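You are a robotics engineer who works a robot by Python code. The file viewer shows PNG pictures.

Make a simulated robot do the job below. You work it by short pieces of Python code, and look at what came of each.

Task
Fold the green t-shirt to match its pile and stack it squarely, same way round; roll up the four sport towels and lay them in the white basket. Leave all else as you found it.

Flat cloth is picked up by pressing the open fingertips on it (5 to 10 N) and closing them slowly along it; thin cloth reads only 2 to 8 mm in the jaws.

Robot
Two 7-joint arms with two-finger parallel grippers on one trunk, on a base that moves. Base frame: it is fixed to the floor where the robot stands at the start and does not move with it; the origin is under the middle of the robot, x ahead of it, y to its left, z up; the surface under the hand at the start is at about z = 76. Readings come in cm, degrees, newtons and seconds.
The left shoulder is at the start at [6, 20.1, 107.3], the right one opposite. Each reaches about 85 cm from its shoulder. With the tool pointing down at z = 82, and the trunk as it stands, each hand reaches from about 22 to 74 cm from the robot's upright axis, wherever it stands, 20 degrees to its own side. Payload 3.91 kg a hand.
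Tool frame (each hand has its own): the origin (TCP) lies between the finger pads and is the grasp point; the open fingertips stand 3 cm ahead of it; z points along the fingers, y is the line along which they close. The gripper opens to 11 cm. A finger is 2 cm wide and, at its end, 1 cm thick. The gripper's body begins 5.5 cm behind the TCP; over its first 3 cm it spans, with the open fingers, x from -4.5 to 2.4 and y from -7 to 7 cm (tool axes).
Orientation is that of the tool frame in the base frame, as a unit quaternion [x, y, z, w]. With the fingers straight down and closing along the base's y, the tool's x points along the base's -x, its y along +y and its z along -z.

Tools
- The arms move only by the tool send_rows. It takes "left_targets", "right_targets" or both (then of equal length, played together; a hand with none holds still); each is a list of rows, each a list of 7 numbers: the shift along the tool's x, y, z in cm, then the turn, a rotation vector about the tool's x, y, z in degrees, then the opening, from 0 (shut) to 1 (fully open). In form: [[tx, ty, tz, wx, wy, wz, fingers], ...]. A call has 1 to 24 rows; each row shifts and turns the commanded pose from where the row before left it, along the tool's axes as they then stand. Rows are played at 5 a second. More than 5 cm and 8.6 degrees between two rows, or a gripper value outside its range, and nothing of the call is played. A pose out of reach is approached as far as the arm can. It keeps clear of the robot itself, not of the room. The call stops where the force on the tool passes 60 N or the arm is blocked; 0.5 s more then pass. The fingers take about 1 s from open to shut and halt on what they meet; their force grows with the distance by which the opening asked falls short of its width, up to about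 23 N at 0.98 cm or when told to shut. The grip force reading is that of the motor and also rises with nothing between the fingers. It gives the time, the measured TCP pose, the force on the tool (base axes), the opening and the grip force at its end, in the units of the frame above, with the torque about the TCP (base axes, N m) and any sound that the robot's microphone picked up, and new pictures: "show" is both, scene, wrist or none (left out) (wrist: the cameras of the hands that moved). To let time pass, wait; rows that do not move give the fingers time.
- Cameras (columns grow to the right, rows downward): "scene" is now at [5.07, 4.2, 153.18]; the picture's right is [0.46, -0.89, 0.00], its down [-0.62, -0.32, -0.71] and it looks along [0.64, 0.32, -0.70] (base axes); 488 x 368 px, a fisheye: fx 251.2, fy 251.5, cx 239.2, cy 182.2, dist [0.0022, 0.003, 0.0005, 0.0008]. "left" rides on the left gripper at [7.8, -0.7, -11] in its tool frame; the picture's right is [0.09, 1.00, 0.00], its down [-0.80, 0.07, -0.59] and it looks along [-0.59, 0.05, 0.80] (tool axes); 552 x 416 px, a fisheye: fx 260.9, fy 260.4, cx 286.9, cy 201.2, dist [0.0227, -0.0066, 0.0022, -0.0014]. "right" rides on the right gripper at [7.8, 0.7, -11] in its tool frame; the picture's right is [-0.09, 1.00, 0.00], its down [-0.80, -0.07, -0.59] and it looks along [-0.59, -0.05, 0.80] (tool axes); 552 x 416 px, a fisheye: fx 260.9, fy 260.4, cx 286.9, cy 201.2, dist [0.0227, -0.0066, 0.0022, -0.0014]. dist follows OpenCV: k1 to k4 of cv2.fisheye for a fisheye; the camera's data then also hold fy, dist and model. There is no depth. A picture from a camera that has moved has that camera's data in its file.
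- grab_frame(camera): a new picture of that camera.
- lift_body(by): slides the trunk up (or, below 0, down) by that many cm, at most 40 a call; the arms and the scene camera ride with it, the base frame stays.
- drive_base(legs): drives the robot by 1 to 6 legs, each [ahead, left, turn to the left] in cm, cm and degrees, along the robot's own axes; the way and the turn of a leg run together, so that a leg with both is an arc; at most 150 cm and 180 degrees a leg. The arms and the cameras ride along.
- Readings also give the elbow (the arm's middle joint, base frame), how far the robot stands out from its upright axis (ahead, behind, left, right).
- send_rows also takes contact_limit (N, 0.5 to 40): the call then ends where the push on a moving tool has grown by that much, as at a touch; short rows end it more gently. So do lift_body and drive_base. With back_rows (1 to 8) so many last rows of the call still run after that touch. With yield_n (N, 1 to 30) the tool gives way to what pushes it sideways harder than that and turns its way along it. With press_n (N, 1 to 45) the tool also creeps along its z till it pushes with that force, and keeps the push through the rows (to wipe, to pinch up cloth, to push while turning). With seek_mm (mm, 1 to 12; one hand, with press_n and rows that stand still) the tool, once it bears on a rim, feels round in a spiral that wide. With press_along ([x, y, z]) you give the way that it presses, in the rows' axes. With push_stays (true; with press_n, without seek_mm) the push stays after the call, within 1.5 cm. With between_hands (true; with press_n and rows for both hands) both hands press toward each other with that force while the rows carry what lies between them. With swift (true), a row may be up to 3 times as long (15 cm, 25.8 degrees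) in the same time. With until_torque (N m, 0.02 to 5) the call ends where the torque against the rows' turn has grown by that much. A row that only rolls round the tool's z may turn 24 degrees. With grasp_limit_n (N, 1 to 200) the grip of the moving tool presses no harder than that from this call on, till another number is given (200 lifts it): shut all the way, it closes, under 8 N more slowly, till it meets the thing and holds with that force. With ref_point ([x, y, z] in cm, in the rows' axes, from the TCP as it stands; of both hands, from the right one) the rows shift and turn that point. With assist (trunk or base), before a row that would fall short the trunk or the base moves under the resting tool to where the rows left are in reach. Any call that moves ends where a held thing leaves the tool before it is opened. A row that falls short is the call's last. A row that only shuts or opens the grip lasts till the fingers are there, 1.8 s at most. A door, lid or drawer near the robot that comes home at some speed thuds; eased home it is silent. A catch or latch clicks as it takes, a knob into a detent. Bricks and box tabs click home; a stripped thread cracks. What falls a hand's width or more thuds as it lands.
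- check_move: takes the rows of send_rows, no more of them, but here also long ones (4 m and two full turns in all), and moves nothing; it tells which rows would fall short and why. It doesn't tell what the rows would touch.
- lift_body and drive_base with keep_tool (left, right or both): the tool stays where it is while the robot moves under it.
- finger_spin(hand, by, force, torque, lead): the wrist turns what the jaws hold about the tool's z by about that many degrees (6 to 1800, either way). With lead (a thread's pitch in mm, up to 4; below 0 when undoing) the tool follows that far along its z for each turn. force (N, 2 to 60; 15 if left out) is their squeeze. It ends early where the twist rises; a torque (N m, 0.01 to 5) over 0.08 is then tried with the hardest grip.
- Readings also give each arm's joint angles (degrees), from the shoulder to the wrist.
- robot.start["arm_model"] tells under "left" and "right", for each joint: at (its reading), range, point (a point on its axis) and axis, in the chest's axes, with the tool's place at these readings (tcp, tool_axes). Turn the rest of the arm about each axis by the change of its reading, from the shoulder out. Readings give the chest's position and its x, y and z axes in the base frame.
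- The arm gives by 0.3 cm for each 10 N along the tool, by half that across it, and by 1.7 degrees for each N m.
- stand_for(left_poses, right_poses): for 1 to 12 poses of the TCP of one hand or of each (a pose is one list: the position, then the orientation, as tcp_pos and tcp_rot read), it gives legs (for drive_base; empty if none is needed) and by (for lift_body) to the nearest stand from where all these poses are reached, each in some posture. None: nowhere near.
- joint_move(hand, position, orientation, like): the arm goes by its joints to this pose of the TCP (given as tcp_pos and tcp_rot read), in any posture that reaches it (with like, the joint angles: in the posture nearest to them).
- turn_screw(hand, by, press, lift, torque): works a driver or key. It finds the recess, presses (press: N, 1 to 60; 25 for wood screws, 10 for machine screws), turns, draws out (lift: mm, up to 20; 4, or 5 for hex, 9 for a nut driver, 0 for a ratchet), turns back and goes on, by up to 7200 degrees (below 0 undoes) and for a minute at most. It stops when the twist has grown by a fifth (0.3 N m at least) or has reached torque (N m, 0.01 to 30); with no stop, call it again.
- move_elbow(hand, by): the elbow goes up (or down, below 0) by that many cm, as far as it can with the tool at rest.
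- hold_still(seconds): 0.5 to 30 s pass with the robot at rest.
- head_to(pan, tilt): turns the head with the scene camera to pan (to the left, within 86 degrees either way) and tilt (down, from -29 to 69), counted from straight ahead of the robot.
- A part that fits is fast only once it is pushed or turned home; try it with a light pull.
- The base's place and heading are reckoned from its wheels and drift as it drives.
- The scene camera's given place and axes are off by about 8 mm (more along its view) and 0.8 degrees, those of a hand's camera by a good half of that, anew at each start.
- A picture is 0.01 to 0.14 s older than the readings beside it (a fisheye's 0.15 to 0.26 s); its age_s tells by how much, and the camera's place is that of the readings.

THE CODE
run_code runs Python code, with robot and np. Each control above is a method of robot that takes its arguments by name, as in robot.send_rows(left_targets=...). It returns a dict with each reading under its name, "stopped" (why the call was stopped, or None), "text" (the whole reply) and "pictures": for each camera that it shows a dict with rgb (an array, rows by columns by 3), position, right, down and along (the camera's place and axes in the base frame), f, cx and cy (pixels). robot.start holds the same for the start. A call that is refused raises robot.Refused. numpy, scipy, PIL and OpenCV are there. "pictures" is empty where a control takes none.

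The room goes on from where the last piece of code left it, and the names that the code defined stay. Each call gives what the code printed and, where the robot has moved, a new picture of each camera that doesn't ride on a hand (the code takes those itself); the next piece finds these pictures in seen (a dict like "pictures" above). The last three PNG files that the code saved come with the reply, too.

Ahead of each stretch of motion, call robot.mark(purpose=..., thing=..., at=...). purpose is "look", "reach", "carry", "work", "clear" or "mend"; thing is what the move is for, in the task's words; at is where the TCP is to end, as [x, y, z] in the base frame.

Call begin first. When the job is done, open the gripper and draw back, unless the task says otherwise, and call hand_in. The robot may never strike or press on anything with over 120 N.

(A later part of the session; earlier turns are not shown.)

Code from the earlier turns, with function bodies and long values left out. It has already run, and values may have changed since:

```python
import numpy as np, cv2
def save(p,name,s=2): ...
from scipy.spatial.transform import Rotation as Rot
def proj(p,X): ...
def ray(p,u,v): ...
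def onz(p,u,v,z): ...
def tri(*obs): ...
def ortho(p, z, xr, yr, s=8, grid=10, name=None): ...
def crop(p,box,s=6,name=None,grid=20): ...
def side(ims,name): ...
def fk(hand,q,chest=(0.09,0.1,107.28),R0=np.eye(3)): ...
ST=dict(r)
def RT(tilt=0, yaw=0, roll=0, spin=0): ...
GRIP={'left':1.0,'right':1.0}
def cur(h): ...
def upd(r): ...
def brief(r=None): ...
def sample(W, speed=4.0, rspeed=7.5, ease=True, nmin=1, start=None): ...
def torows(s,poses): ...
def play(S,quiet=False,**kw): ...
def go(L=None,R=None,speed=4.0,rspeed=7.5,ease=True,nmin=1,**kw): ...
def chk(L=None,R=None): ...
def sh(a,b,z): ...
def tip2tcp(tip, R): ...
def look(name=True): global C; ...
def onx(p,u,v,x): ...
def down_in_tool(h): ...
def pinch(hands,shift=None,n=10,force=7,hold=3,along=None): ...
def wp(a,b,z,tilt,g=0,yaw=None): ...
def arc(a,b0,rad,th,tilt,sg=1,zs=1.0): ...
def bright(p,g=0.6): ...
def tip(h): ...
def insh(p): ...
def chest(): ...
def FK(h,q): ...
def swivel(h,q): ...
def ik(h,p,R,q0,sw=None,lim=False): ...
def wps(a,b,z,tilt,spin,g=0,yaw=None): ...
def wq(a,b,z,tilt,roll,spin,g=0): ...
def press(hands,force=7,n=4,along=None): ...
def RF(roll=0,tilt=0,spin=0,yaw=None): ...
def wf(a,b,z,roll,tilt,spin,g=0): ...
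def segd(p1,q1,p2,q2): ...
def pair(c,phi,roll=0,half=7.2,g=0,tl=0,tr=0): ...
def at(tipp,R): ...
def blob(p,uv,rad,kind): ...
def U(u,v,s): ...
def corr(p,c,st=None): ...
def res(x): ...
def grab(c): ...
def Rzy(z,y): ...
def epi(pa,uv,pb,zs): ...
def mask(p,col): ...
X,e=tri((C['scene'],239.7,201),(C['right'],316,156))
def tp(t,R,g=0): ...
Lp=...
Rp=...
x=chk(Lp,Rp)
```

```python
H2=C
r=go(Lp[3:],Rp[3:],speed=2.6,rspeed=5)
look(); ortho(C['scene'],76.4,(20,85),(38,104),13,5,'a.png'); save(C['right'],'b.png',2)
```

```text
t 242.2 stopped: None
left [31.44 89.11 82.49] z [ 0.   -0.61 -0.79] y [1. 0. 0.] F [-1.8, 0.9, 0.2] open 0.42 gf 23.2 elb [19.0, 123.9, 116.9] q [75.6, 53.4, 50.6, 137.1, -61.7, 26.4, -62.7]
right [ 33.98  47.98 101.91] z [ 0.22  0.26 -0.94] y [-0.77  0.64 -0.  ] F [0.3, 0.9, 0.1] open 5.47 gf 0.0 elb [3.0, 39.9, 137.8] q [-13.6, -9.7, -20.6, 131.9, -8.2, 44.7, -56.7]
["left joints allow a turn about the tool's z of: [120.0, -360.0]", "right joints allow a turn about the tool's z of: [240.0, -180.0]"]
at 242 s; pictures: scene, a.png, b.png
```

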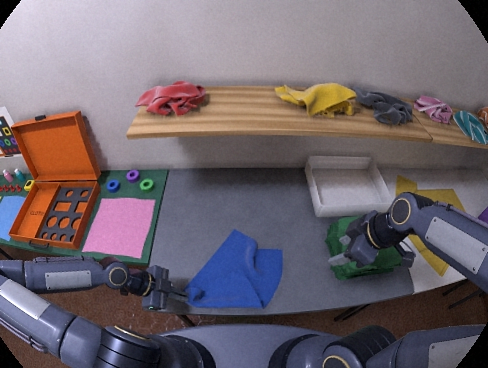

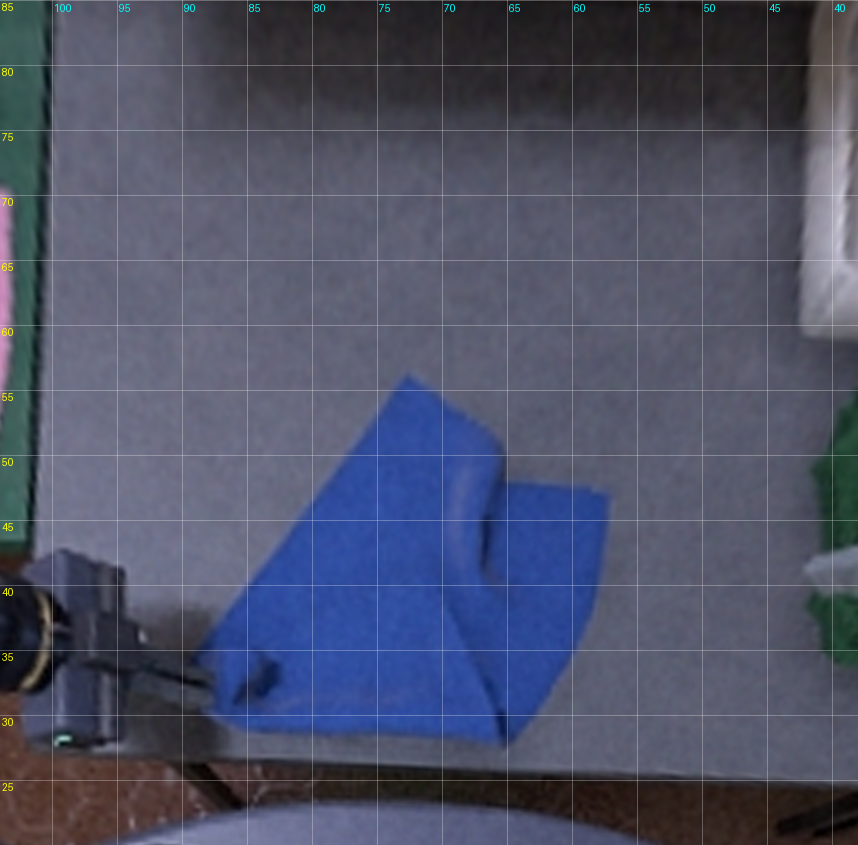

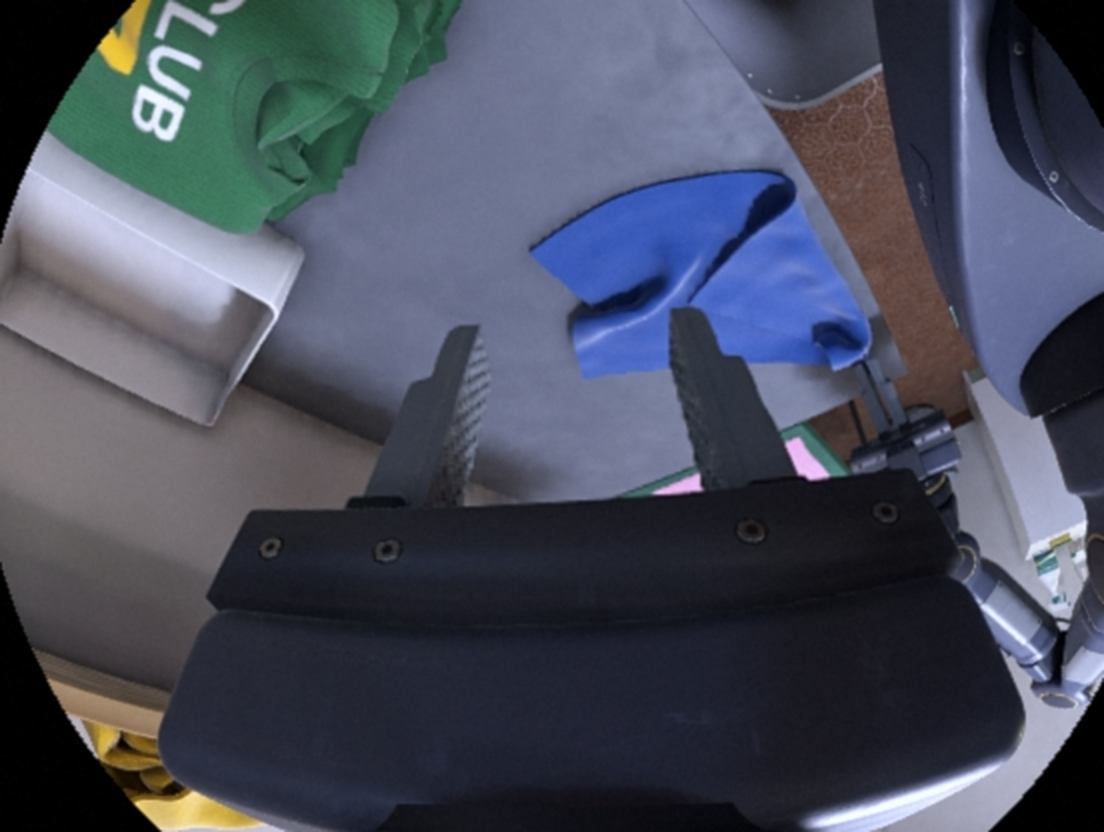

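```python
side([ortho(C['scene'],76.6,(24,60),(52,94),18,0),ortho(C['right'],76.6,(24,60),(52,94),18,2)],'a.png'); save(bright(C['left'],.7),'b.png',2)
```

```text
at 242 s; pictures: a.png, b.png
```

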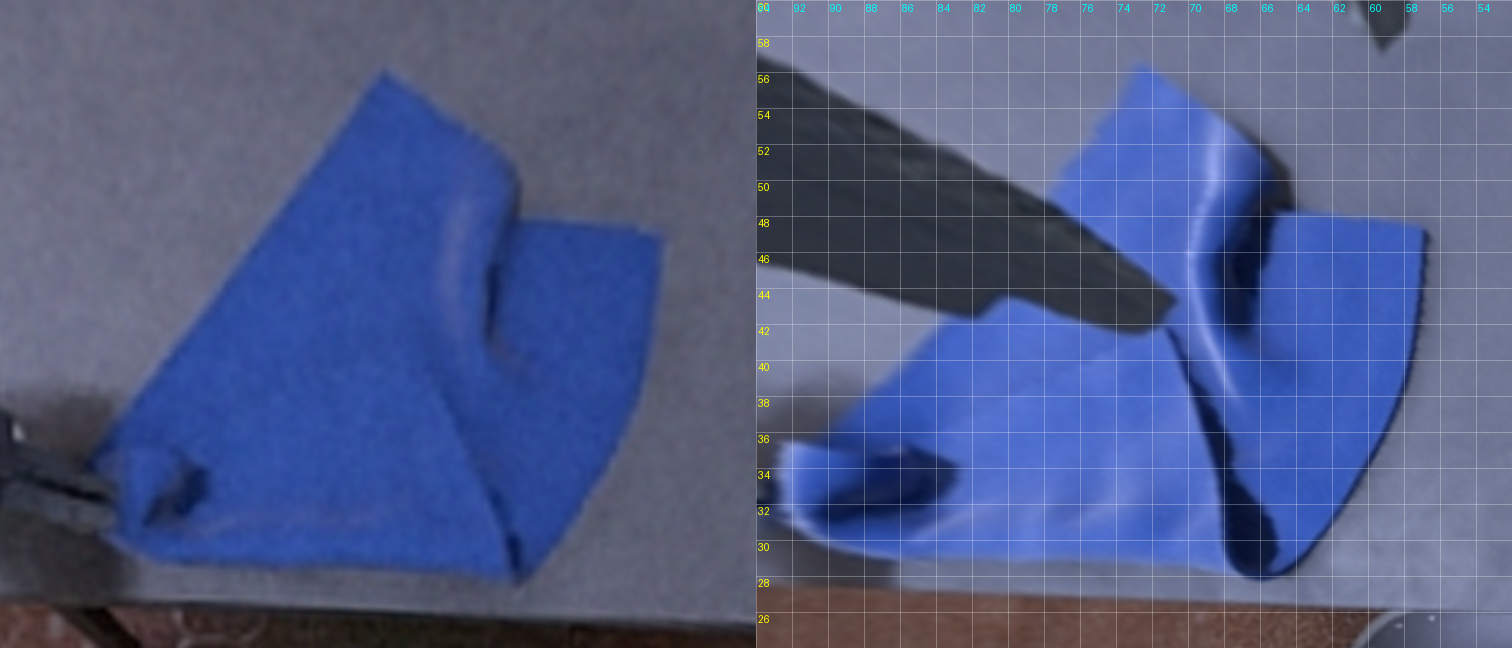

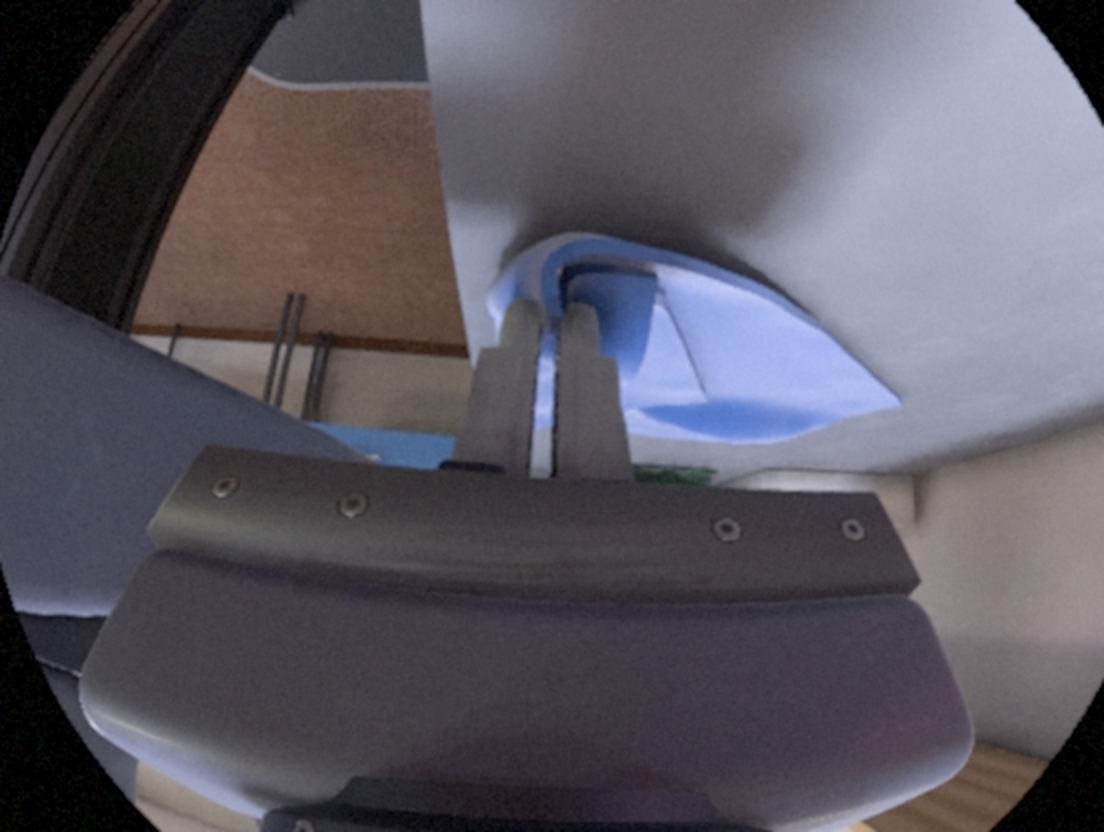

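```python
def spin_pose(tipp,e,tilt=50,turn=0,g=0,corner=True):
    # fingers lean along horizontal direction e, camera on top; turn = rotation about tool z
    e=np.array([e[0],e[1],0.]); e/=np.linalg.norm(e); t=np.radians(tilt); up=np.array([0,0,1.])
    z=np.sin(t)*e-np.cos(t)*up; x=np.cos(t)*e+np.sin(t)*up
    R=Rot.from_matrix(np.array([x,np.cross(z,x),z]).T)*Rot.from_euler('z',turn,degrees=True)
    return ((tip2tcp(tipp,R) if corner else np.array(tipp,float)-3*z),R,g)
def corner_tip(P,e,l,w=4.0,inset=3.0,z=76.3):
    e=np.array(e,float)/np.linalg.norm(e); l=np.array(l,float)/np.linalg.norm(l)
    q=np.array(P,float)+inset*e+(0.6+w/2)*l; return np.array([q[0],q[1],z])
Rh=RT(38,-90)
S=sample({'left':[tp((33,94,78.6),Rh)]},2.0,5); S['left']+=[(S['left'][-1][0],Rh,.3)]
r=play(S,quiet=True)
look(); ortho(C['scene'],76.4,(20,70),(50,104),16,5,'a.png')
```

```text
at 244 s; pictures: scene, a.png
```

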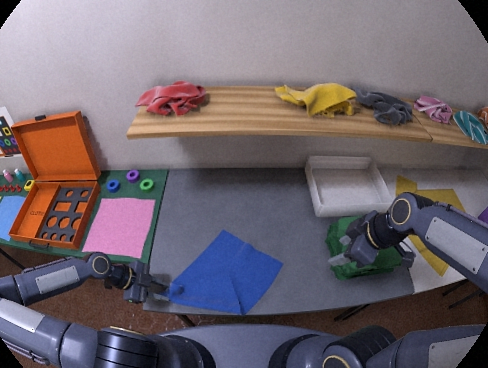

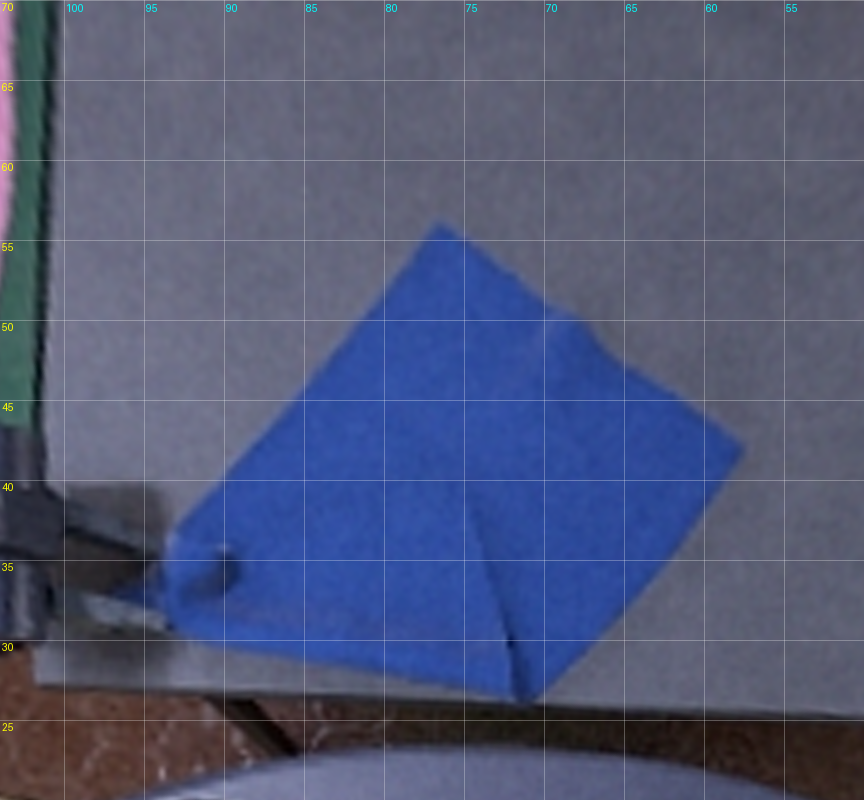

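```python
PA=np.array([56.2,76.5]); PC=np.array([42.1,57.3]); eA=(PC-PA)/np.linalg.norm(PC-PA); lA=np.array([-0.79,0.61])
tA=corner_tip(PA,eA,lA); tC=corner_tip(PC,-eA,lA); g=.37
up=lambda h:np.array([0,0,h])
Lp=[tp((35,94,84),RT(36,-92),g),spin_pose((46,88,88),(-.3,-1),38,90,g,False),spin_pose(tA+up(4),eA,50,0,g)]
Rp=[((34,50,99),RT(22,50,0,-15),g),spin_pose((38,56,90),-eA,32,-90,g,False),spin_pose(tC+up(4),-eA,50,0,g)]
for a_,b_ in zip([cur('left')]+Lp[:-1],Lp): print('L',np.degrees((a_[1].inv()*b_[1]).as_rotvec()))
for a_,b_ in zip([cur('right')]+Rp[:-1],Rp): print('R',np.degrees((a_[1].inv()*b_[1]).as_rotvec()))
L2=Lp+[spin_pose(tA,eA,50,0,g),spin_pose((46,84.5,108),(0,-1),80,0,0,False)]+[spin_pose((50,84.5,98),(0,-1),90,t,0,False) for t in (0,90,180,270,360)]
R2=Rp+[spin_pose(tC,-eA,50,0,g),spin_pose((46,65.5,108),(0,1),80,0,0,False)]+[spin_pose((50,65.5,98),(0,1),90,-t,0,False) for t in (0,90,180,270,360)]
chk(L2,R2)
for h,W in (('left',L2),('right',R2)):
    q=np.array(ST[h+'_joint angles'])
    for w in W:
        q,e=ik(h,w[0],w[1],q,55); print(h,q.round(0),FK(h,q)[2][3].round(0),round(e,1))
```

```text
L [0.92 2.08 1.52]
L [  8.28   5.24 -78.06]
L [ -1.33  19.37 -75.1 ]
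R [-0.44 -1.86 15.15]
R [-9.57 -5.07 71.49]
R [-14.13  14.13  89.19]
left hand would fall short: row 10 (row 10: joint 2, 7 at its end (1 is at the shoulder); short by 0.2 cm and 67.0 degrees; another posture of the arm reaches the last pose; with assist the robot looks for a place from which the rows are in reach)
right hand would fall short: row 10 (row 10: joint 2, 7 at its end (1 is at the shoulder); short by 0.2 cm and 67.0 degrees; another posture of the arm reaches the last pose; with assist the robot looks for a place from which the rows are in reach)
left [ 83.  45.  61. 128. -37.  42. -86.] [ 15. 123. 121.] 0.0
left [ 51.  48.  51. 103. -24.  57.  -4.] [ 28. 118. 121.] 0.0
left [ 23.  73.  35.  71. -13.  70.  67.] [ 41. 106. 112.] 0.0
left [ 23.  78.  34.  68. -14.  69.  64.] [ 42. 106. 109.] 0.0
left [ 68.  39.  64. 107.  28.  63.  68.] [ 20. 120. 125.] 0.0
left [57. 58. 45. 97. 31. 66. 52.] [ 28. 121. 116.] 0.0
left [ 57.  58.  45.  97.  31.  66. -38.] [ 28. 121. 116.] 0.0
left [  57.   58.   45.   97.   31.   66. -128.] [ 28. 121. 116.] 0.0
left [  57.   58.   45.   97.   31.   66. -218.] [ 28. 121. 116.] 0.0
left [  57.   58.   45.   97.   31.   66. -308.] [ 28. 121. 116.] 0.0
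right [-81. -29. -73. 136. -44.  48.  -4.] [  5.  27. 129.] 0.0
right [-109.  -36. -107.  139.  -70.   27.   87.] [ 14.  25. 126.] 0.0
right [-127.  -59. -142.  134. -547.   16.  632.] [ 25.  24. 116.] 0.0
right [-128.  -65. -148.  130. -558.   18.  637.] [ 26.  24. 112.] 0.0
right [-129.  -42. -122.  107. -508.  -56.  608.] [ 22.  27. 125.] 0.0
right [-137.  -60. -139.   97. -504.  -61.  589.] [ 29.  27. 116.] 0.0
right [-137.  -60. -139.   97. -504.  -61.  499.] [ 29.  27. 116.] 0.0
right [-137.  -60. -139.   97. -504.  -61.  409.] [ 29.  27. 116.] 0.0
right [-137.  -60. -139.   97. -504.  -61.  319.] [ 29.  27. 116.] 0.0
right [-137.  -60. -139.   97. -504.  -61.  229.] [ 29.  27. 116.] 0.0
at 244 s; pictures: scene
```

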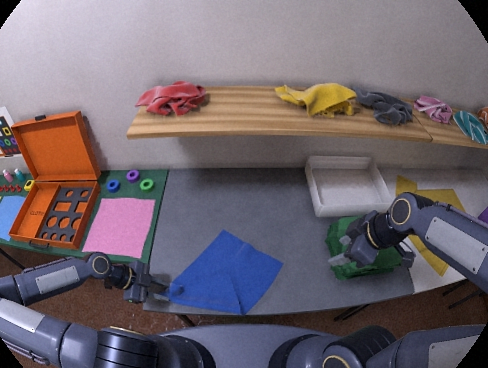

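```python
def sp(tipp,e,tilt=47,wind=0,g=0,corner=False):
    # camera underneath at wind=0; wind>0 rolls the top toward the wall
    s=1 if e[1]>0 else -1
    return spin_pose(tipp,e,tilt,180+s*wind,g,corner)
Lp=[tp((35,94,84),RT(36,-92),g),sp((48,87,86),(-.3,-1),42,0,g),sp(tA+up(3),eA,47,0,g,True)]
Rp=[((35,50,98),RT(25,50),g),sp((39,57,88),-eA,36,0,g),sp(tC+up(3),-eA,47,0,g,True)]
L2=Lp+[sp(tA,eA,47,0,g,True),sp((48,85,110),(0,-1),80)]+[sp((42,85,98),(0,-1),90,t) for t in (0,90,180,270,330)]+[sp((38,85,88),(0,-1),75,350),sp((36,85,78),(0,-1),50,360)]
R2=Rp+[sp(tC,-eA,47,0,g,True),sp((48,66,110),(0,1),80)]+[sp((42,66,98),(0,1),90,t) for t in (0,90,180,270,330)]+[sp((38,66,88),(0,1),75,350),sp((36,66,78),(0,1),50,360)]
chk(L2,R2); print(ST['right_joint angles'],ST['right_elbow'],ST['left_joint angles'])
```

```text
right hand would fall short: row 12 (row 12: joint 7 at its end (1 is at the shoulder); short by 3.0 cm and 9.0 degrees; another posture of the arm reaches the last pose; with assist the robot looks for a place from which the rows are in reach)
[-13.6, -9.7, -20.6, 131.9, -8.2, 44.7, -56.7] [3.0, 39.9, 137.8] [87.2, 56.6, 57.1, 128.3, -52.8, 39.1, -80.5]
at 244 s; pictures: scene
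```

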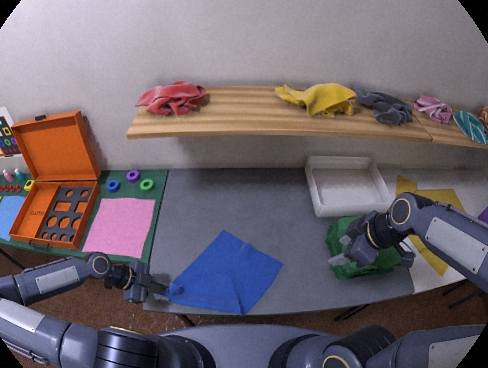

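```python
robot.mark(purpose="reach",thing="blue sport towel, corners of a short edge",at=[53.5,77.5,79])
r=go(Lp,Rp,speed=3.5,rspeed=7)
look(); save(C['scene'],'a.png',2)
side([ortho(C['left'],76.4,(42,64),(64,86),24,2),ortho(C['right'],76.4,(30,52),(50,72),24,2)],'b.png')
side([crop(C['left'],(100,20,460,260),2,grid=0),crop(C['right'],(100,20,460,260),2,grid=0)],'c.png')
print(tA,tC)
```

```text
t 247.4 stopped: None
left [53.36 76.94 81.98] z [-0.44 -0.59 -0.68] y [ 0.8  -0.59 -0.  ] F [-2.7, 0.8, -0.3] open 4.1 gf 0.1 elb [40.0, 109.5, 104.0] q [32.6, 84.2, 59.4, 72.4, -42.2, 75.4, -96.3]
right [40.92 59.98 81.95] z [ 0.43  0.59 -0.69] y [-0.81  0.59  0.01] F [0.0, 1.1, 0.5] open 4.06 gf 0.1 elb [37.0, 61.5, 123.8] q [-29.5, 68.9, -50.3, 133.6, 121.9, 73.5, -172.2]
["left joints allow a turn about the tool's z of: [80.0, -320.0]", "right joints allow a turn about the tool's z of: [360.0, -30.0]"]
[52.37 75.67 76.3 ] [41.82 61.31 76.3 ]
at 247 s; pictures: scene, a.png, b.png, c.png
```

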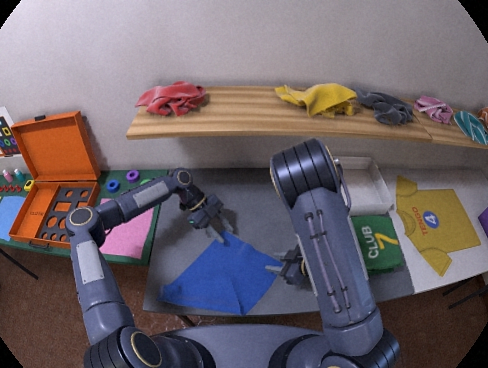

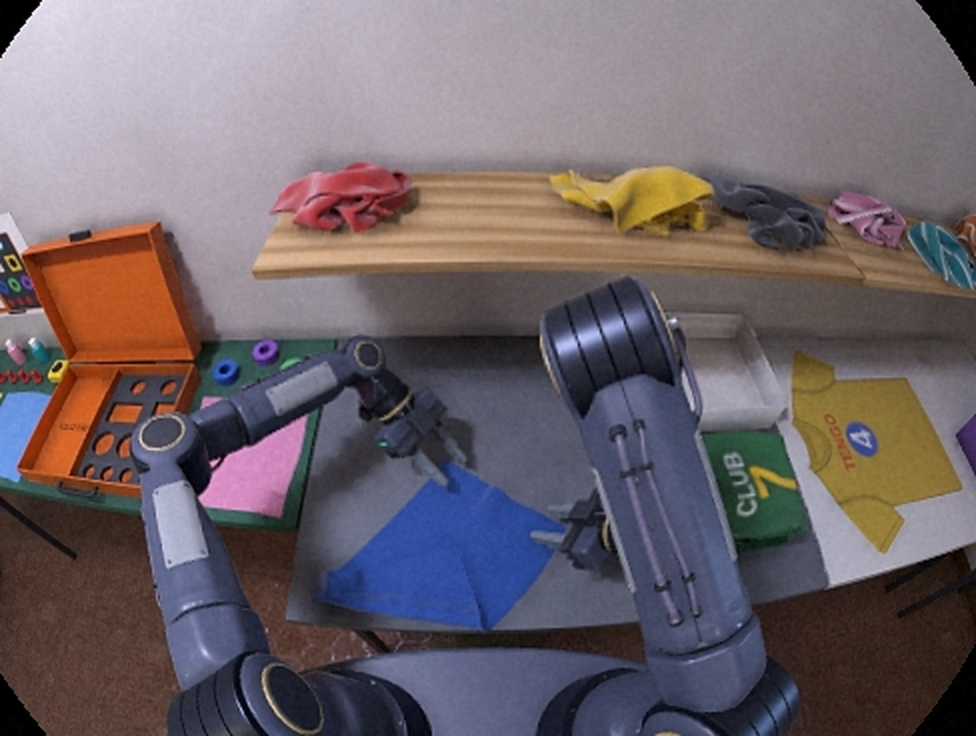

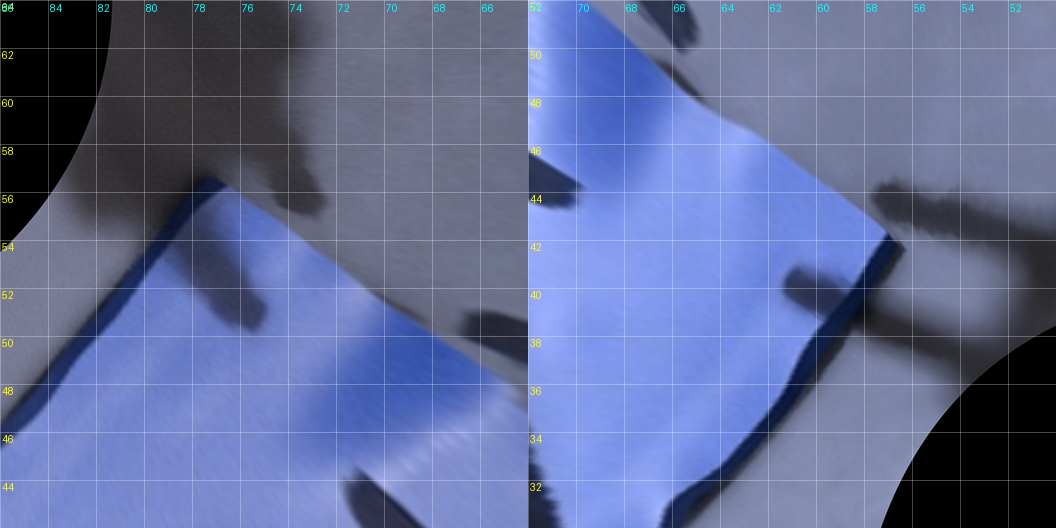

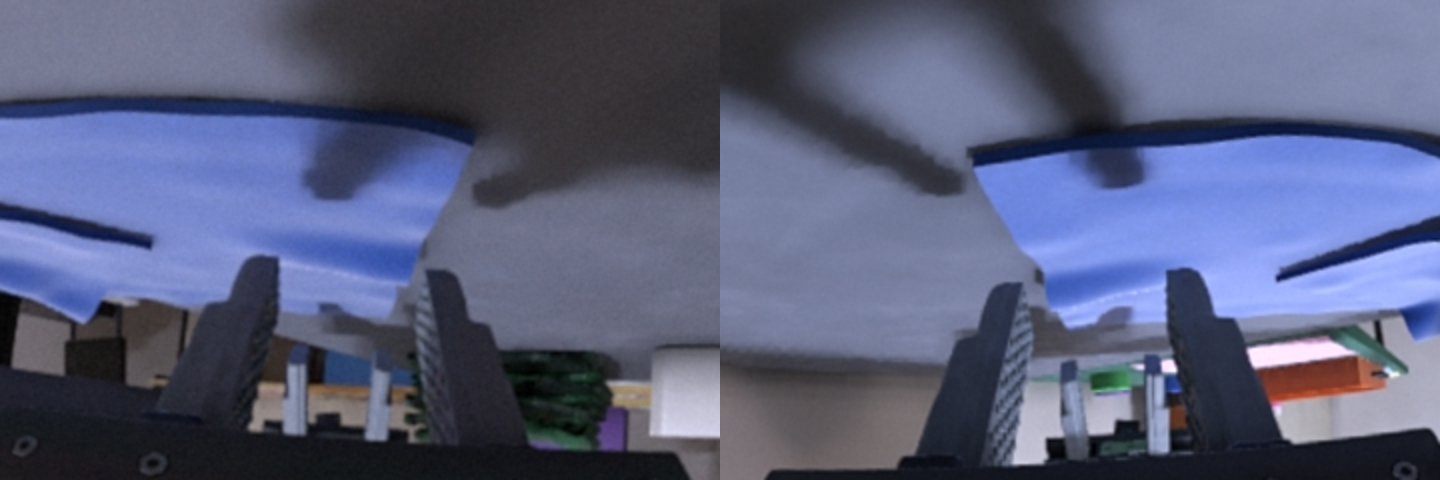

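```python
Lp=[sp(tA+up(0.7),eA,47,0,g,True)]; Rp=[sp(tC+up(0.7),-eA,47,0,g,True)]
x=chk([sp(tA,eA,47,0,g,True)],[sp(tC,-eA,47,0,g,True)])
if x['text'].startswith('every'):
    go(Lp,Rp,speed=1.5,quiet=True)
    press(['left','right'],n=4); brief()
    pinch(['left','right'],n=8)
    look(); side([crop(C['left'],(100,20,460,260),2,grid=0),crop(C['right'],(100,20,460,260),2,grid=0)],'c.png')
```

```text
every row is in reach
t 250.1 stopped: None
left [53.27 76.92 79.03] z [-0.43 -0.6  -0.68] y [ 0.81 -0.59  0.01] F [-3.1, 0.9, 5.4] open 4.1 gf 0.2 elb [39.9, 109.2, 102.2] q [33.2, 87.3, 58.0, 70.7, -43.5, 73.9, -99.1]
right [40.83 60.01 79.06] z [ 0.44  0.59 -0.68] y [-0.8  0.6 -0. ] F [0.9, 0.5, 2.6] open 4.06 gf 0.0 elb [38.6, 63.4, 119.1] q [-28.6, 77.8, -49.9, 131.4, 127.7, 80.1, -173.4]
["left joints allow a turn about the tool's z of: [80.0, -320.0]", "right joints allow a turn about the tool's z of: [360.0, -30.0]"]
t 258.7 stopped: None
left [53.32 76.96 79.01] z [-0.43 -0.6  -0.68] y [ 0.81 -0.59  0.01] F [-3.4, 0.8, 6.3] open 0.7 gf 3.9 elb [39.9, 109.2, 102.1] q [33.2, 87.3, 57.9, 70.5, -43.3, 73.9, -99.3]
right [40.83 60.01 78.98] z [ 0.44  0.59 -0.67] y [-0.8  0.6 -0. ] F [0.5, 0.1, 8.5] open 0.64 gf 5.0 elb [38.7, 63.3, 119.0] q [-28.2, 77.9, -49.6, 131.2, 127.8, 80.3, -173.7]
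["left joints allow a turn about the tool's z of: [80.0, -320.0]", "right joints allow a turn about the tool's z of: [360.0, -30.0]"]
at 259 s; pictures: scene, c.png
```

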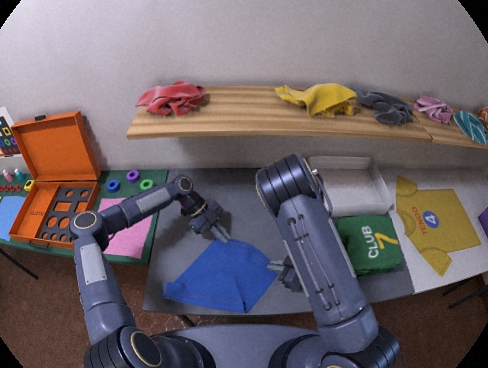

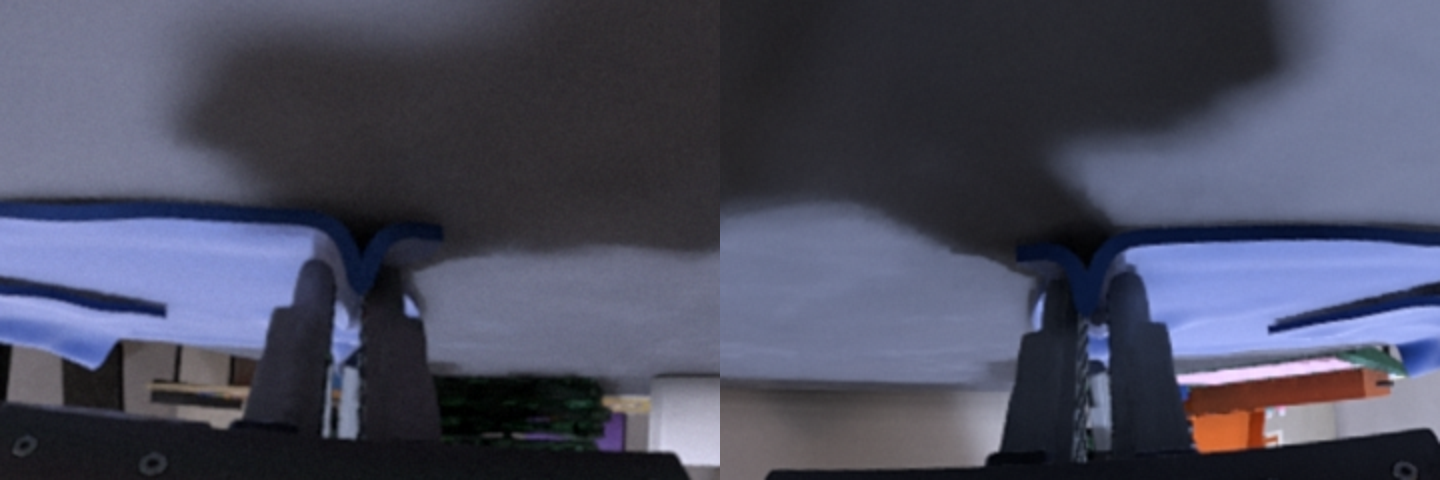

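```python
robot.mark(purpose="work",thing="blue sport towel, hang it open and roll it up",at=[47,87,112])
Lp=[sp((51.3,77.6,84),(-.5,-.86),52),sp((48.5,81.5,97),(-.22,-.97),65),sp((47,84.2,111),(-.04,-1),76)]
Rp=[sp((42.4,62,84),(.5,.86),52),sp((44.5,63.7,97),(.22,.97),65),sp((46.2,65.8,111),(.04,1),76)]
x=chk(Lp,Rp)
if x['text'].startswith('every'):
    r=go(Lp,Rp,speed=2.6,rspeed=6)
    look(); save(C['scene'],'a.png',3)
    side([crop(C['left'],(100,0,460,260),2,grid=0),crop(C['right'],(100,0,460,260),2,grid=0)],'c.png')
```

```text
every row is in reach
t 262.8 stopped: None
left [ 47.06  86.8  111.52] z [-0.04 -0.97 -0.25] y [ 1.   -0.04  0.  ] F [-3.8, 0.6, 0.1] open 0.38 gf 22.7 elb [22.1, 123.9, 112.8] q [70.7, 61.0, 93.4, 102.9, -9.0, 61.6, -73.2]
right [ 46.25  63.09 111.51] z [ 0.04  0.97 -0.25] y [-1.    0.04  0.01] F [-0.4, 2.2, -0.9] open 0.54 gf 3.3 elb [24.2, 53.6, 137.2] q [-39.0, 34.8, -60.4, 107.1, 76.9, 97.7, -135.6]
["left joints allow a turn about the tool's z of: [140.0, -290.0]", "right joints allow a turn about the tool's z of: [310.0, -40.0]"]
at 265 s; pictures: scene, a.png, c.png
```

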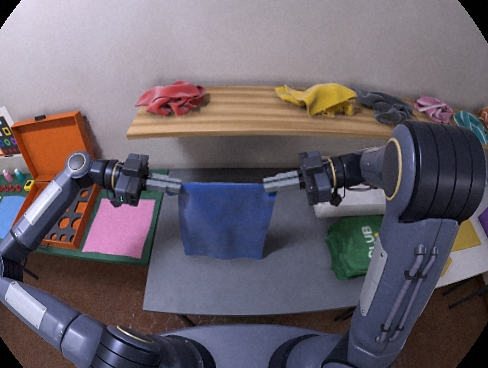

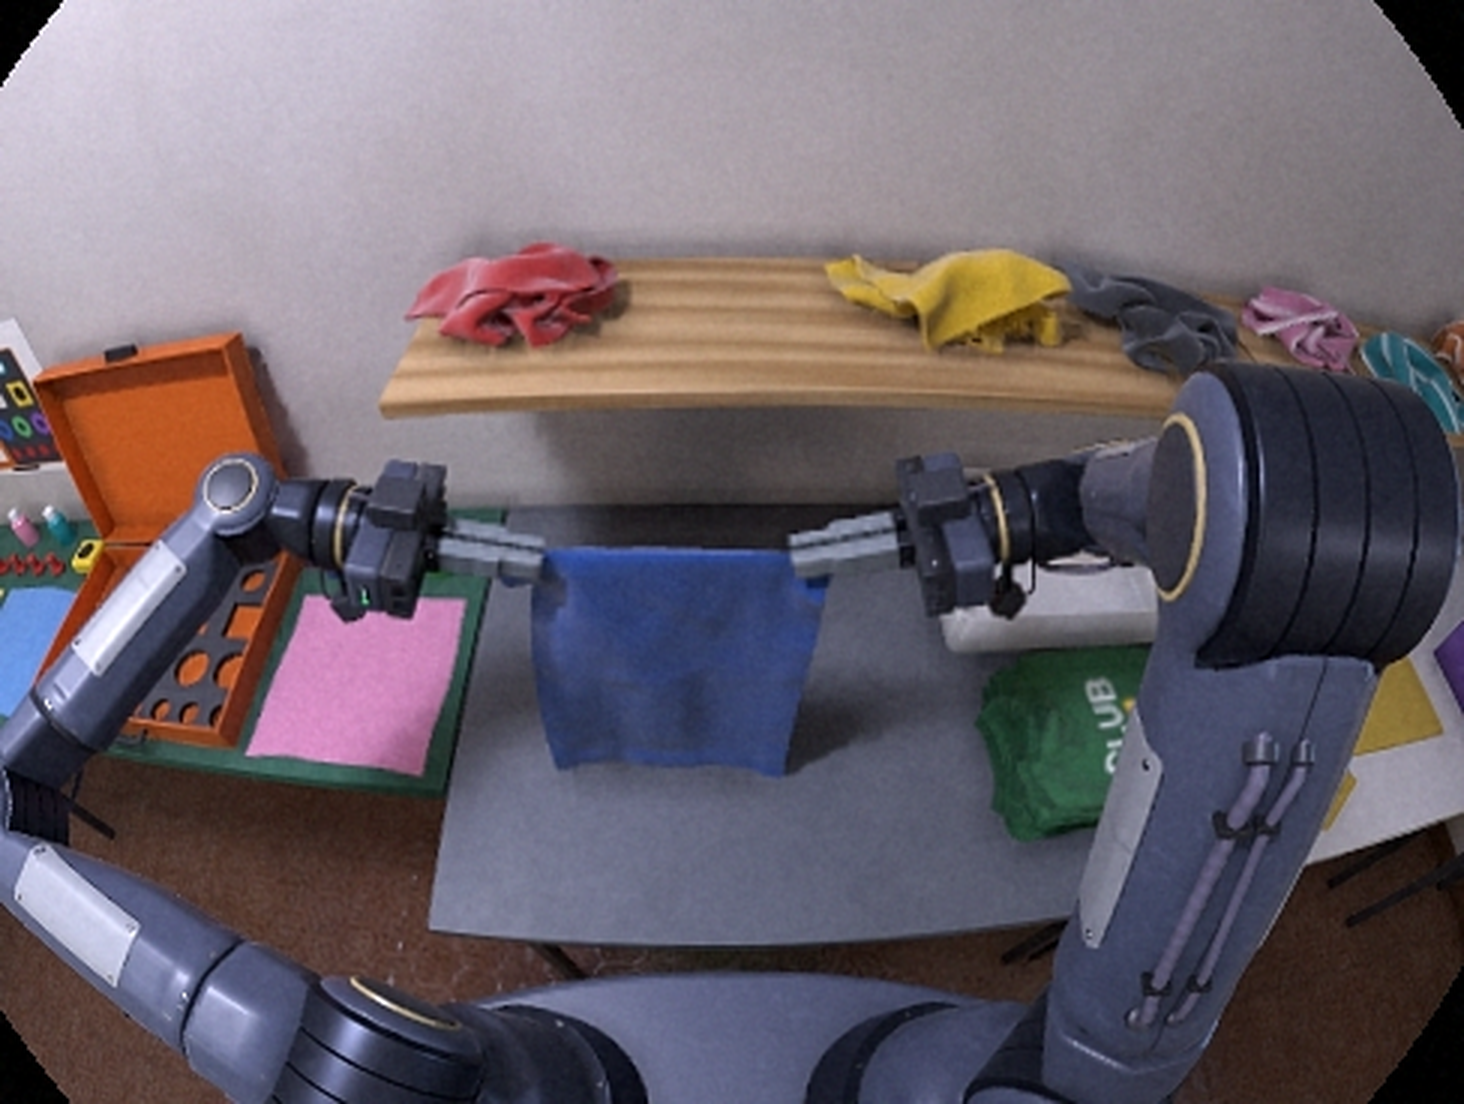

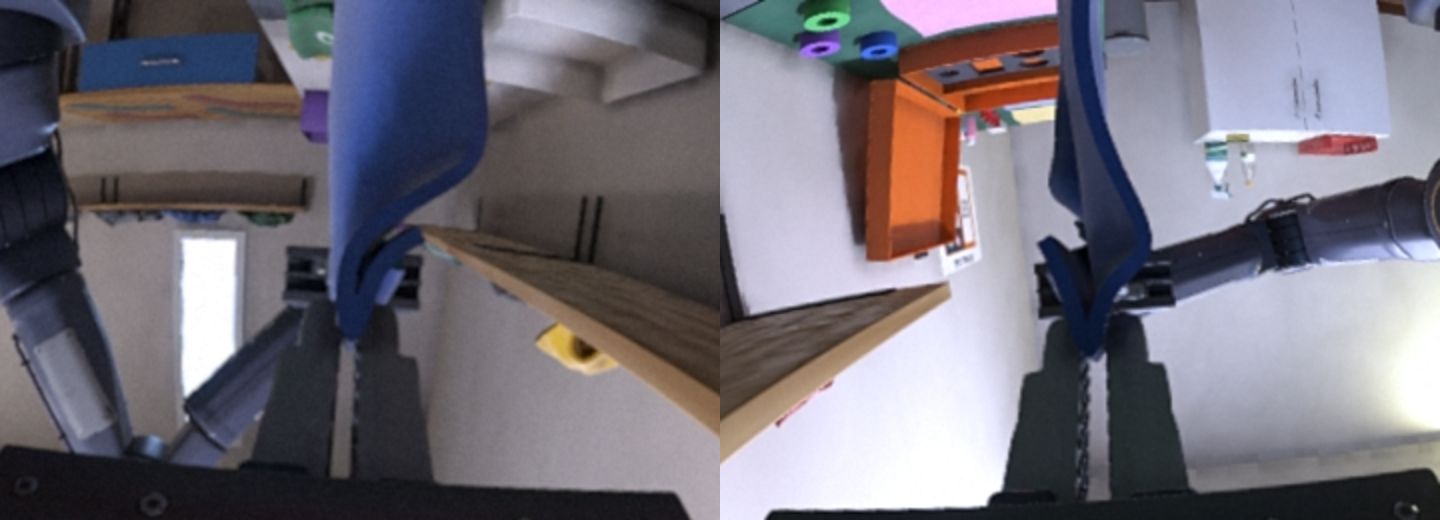

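```python
def wind(deg,step=14,**kw):
    n=int(np.ceil(abs(deg)/step)); d=deg/n
    for ii in np.array_split(np.arange(n),int(np.ceil(n/24))):
        r=upd(robot.send_rows(left_targets=[[0,0,0,0,0,-d,GRIP['left']]]*len(ii),right_targets=[[0,0,0,0,0,d,GRIP['right']]]*len(ii),**kw))
    brief(r); return r
Lp=[sp((46,84.2,106),(-.04,-1),90)]; Rp=[sp((45.2,65.8,106),(.04,1),90)]
x=chk(Lp+[sp((46,84.2,106),(-.04,-1),90,t) for t in (90,180,270,330)],Rp+[sp((45.2,65.8,106),(.04,1),90,t) for t in (90,180,270,330)])
if x['text'].startswith('every'):
    go(Lp,Rp,speed=2,rspeed=5,quiet=True); wind(180)
    look(); crop(C['scene'],(130,140,350,290),6,'a.png',grid=0)
    side([crop(C['left'],(100,0,460,260),2,grid=0),crop(C['right'],(100,0,460,260),2,grid=0)],'c.png')
```

```text
left hand would fall short: row 5 (row 5: joint 6, 7 at its end (1 is at the shoulder); short by 0.1 cm and 3.0 degrees; another posture of the arm reaches the last pose; with assist the robot looks for a place from which the rows are in reach)
right hand would fall short: row 5 (row 5: joint 6, 7 at its end (1 is at the shoulder); short by 0.2 cm and 3.0 degrees; another posture of the arm reaches the last pose; with assist the robot looks for a place from which the rows are in reach)
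at 266 s; pictures: scene
```

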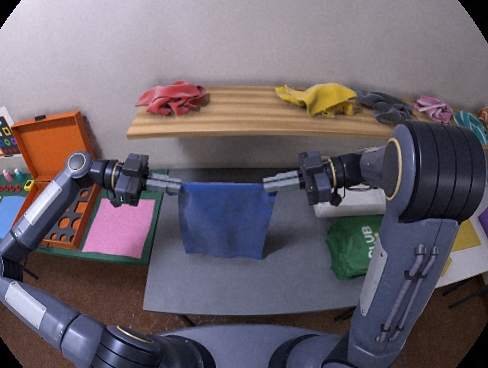

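```python
go(Lp,Rp,speed=2,rspeed=5,quiet=True); wind(180)
look(); crop(C['scene'],(130,140,350,290),6,'a.png',grid=0)
side([crop(C['left'],(100,0,460,260),2,grid=0),crop(C['right'],(100,0,460,260),2,grid=0)],'c.png')
```

```text
t 270.3 stopped: None
left [ 46.15  87.25 105.97] z [-0.04 -1.    0.  ] y [-1.    0.04  0.  ] F [-3.9, 0.3, 0.2] open 0.38 gf 22.8 elb [23.7, 119.0, 123.9] q [59.3, 42.2, 47.5, 106.6, 39.3, 70.4, 53.1]
right [ 45.11  62.77 105.99] z [0.04 1.   0.  ] y [ 1.   -0.04  0.  ] F [-0.8, 2.5, -1.4] open 0.51 gf 2.4 elb [29.8, 47.6, 133.3] q [-14.5, 39.8, -35.8, 111.9, 79.2, 98.9, 27.8]
["left joints allow a turn about the tool's z of: [310.0, -130.0]", "right joints allow a turn about the tool's z of: [140.0, -200.0]"]
at 273 s; pictures: scene, a.png, c.png
```

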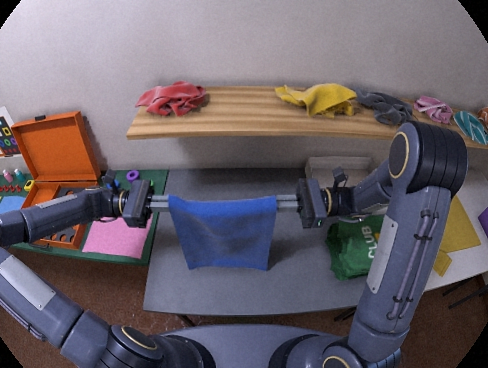

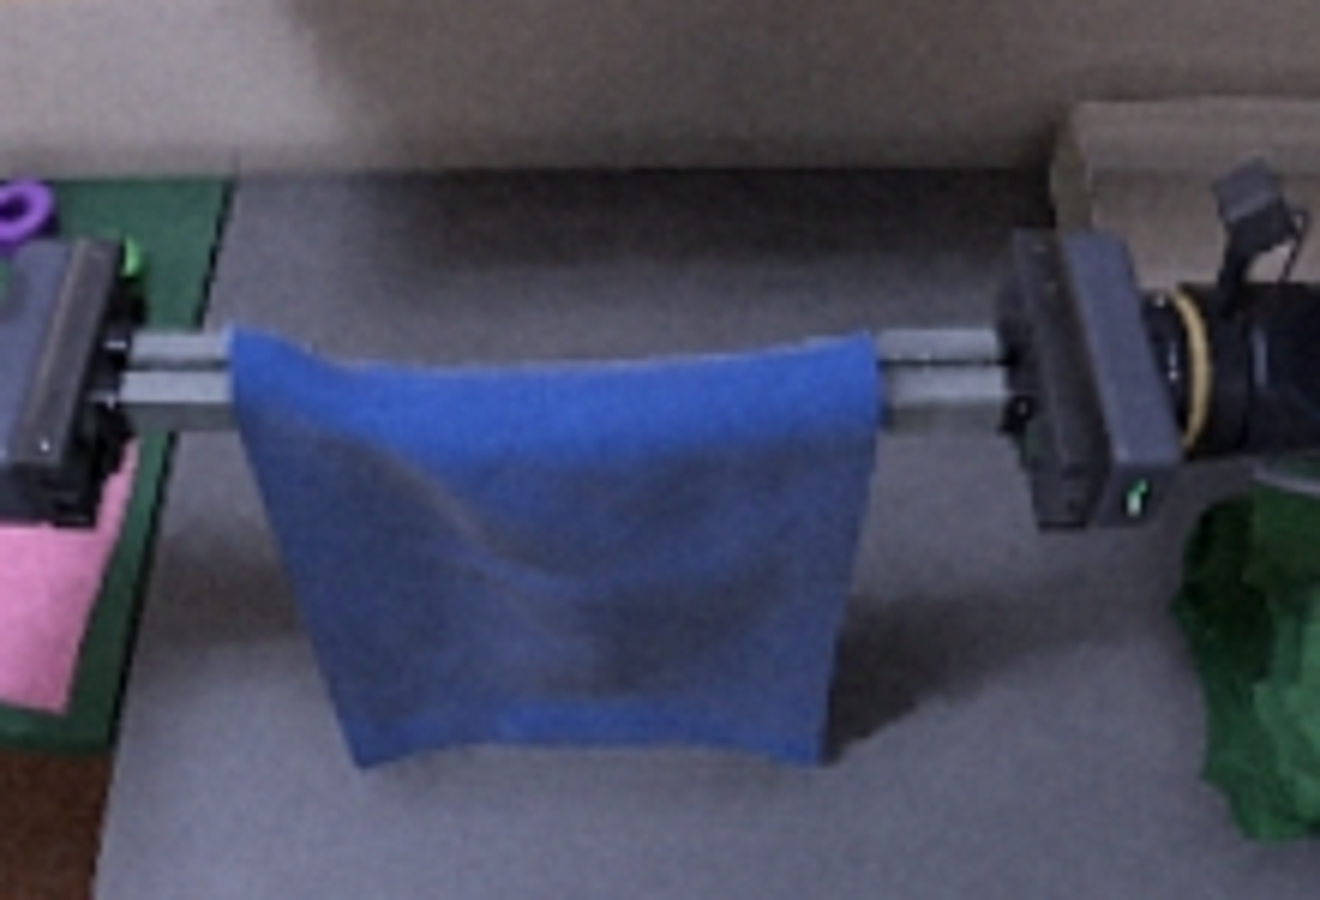

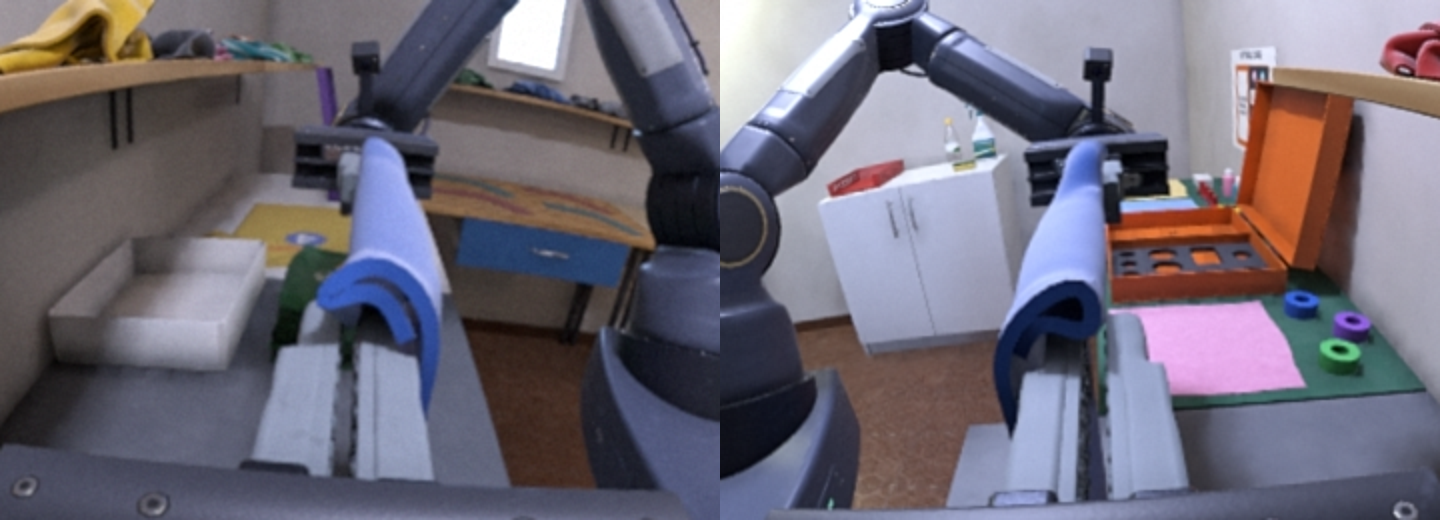

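```python
wind(130)
look(); crop(C['scene'],(130,140,350,290),6,'a.png',grid=0)
side([crop(C['left'],(100,0,460,260),2,grid=0),crop(C['right'],(100,0,460,260),2,grid=0)],'c.png')
def both(x,z,tilt,w,yc=75,half=9.2,g=0):
    return sp((x+.4,yc+half,z),(-.04,-1),tilt,w,g),sp((x-.4,yc-half,z),(.04,1),tilt,w,g)
for wf_ in (345,335,325):
    W=[both(53,99,85,310),both(52,94,80,312),both(45,86,65,(312+wf_)/2),both(38,78.6,52,wf_)]
    print(wf_); chk([w[0] for w in W],[w[1] for w in W])
```

```text
t 276.1 stopped: None
left [ 46.11  87.18 106.05] z [-0.04 -1.   -0.  ] y [ 0.64 -0.03  0.77] F [-3.8, 0.4, 0.3] open 0.35 gf 23.2 elb [26.1, 113.5, 128.8] q [41.9, 34.4, 22.8, 106.7, 51.4, 80.7, 172.6]
right [ 45.05  62.75 106.03] z [0.04 1.   0.  ] y [-0.64  0.03 -0.77] F [-0.4, 2.0, -1.6] open 0.29 gf 23.0 elb [30.0, 48.41, 133.2] q [-16.4, 40.6, -38.5, 112.0, 80.0, 100.6, 157.5]
["left joints allow a turn about the tool's z of: [360.0, 0.0]", "right joints allow a turn about the tool's z of: [10.0, -330.0]"]
345
every row is in reach
335
every row is in reach
325
every row is in reach
at 278 s; pictures: scene, a.png, c.png
```

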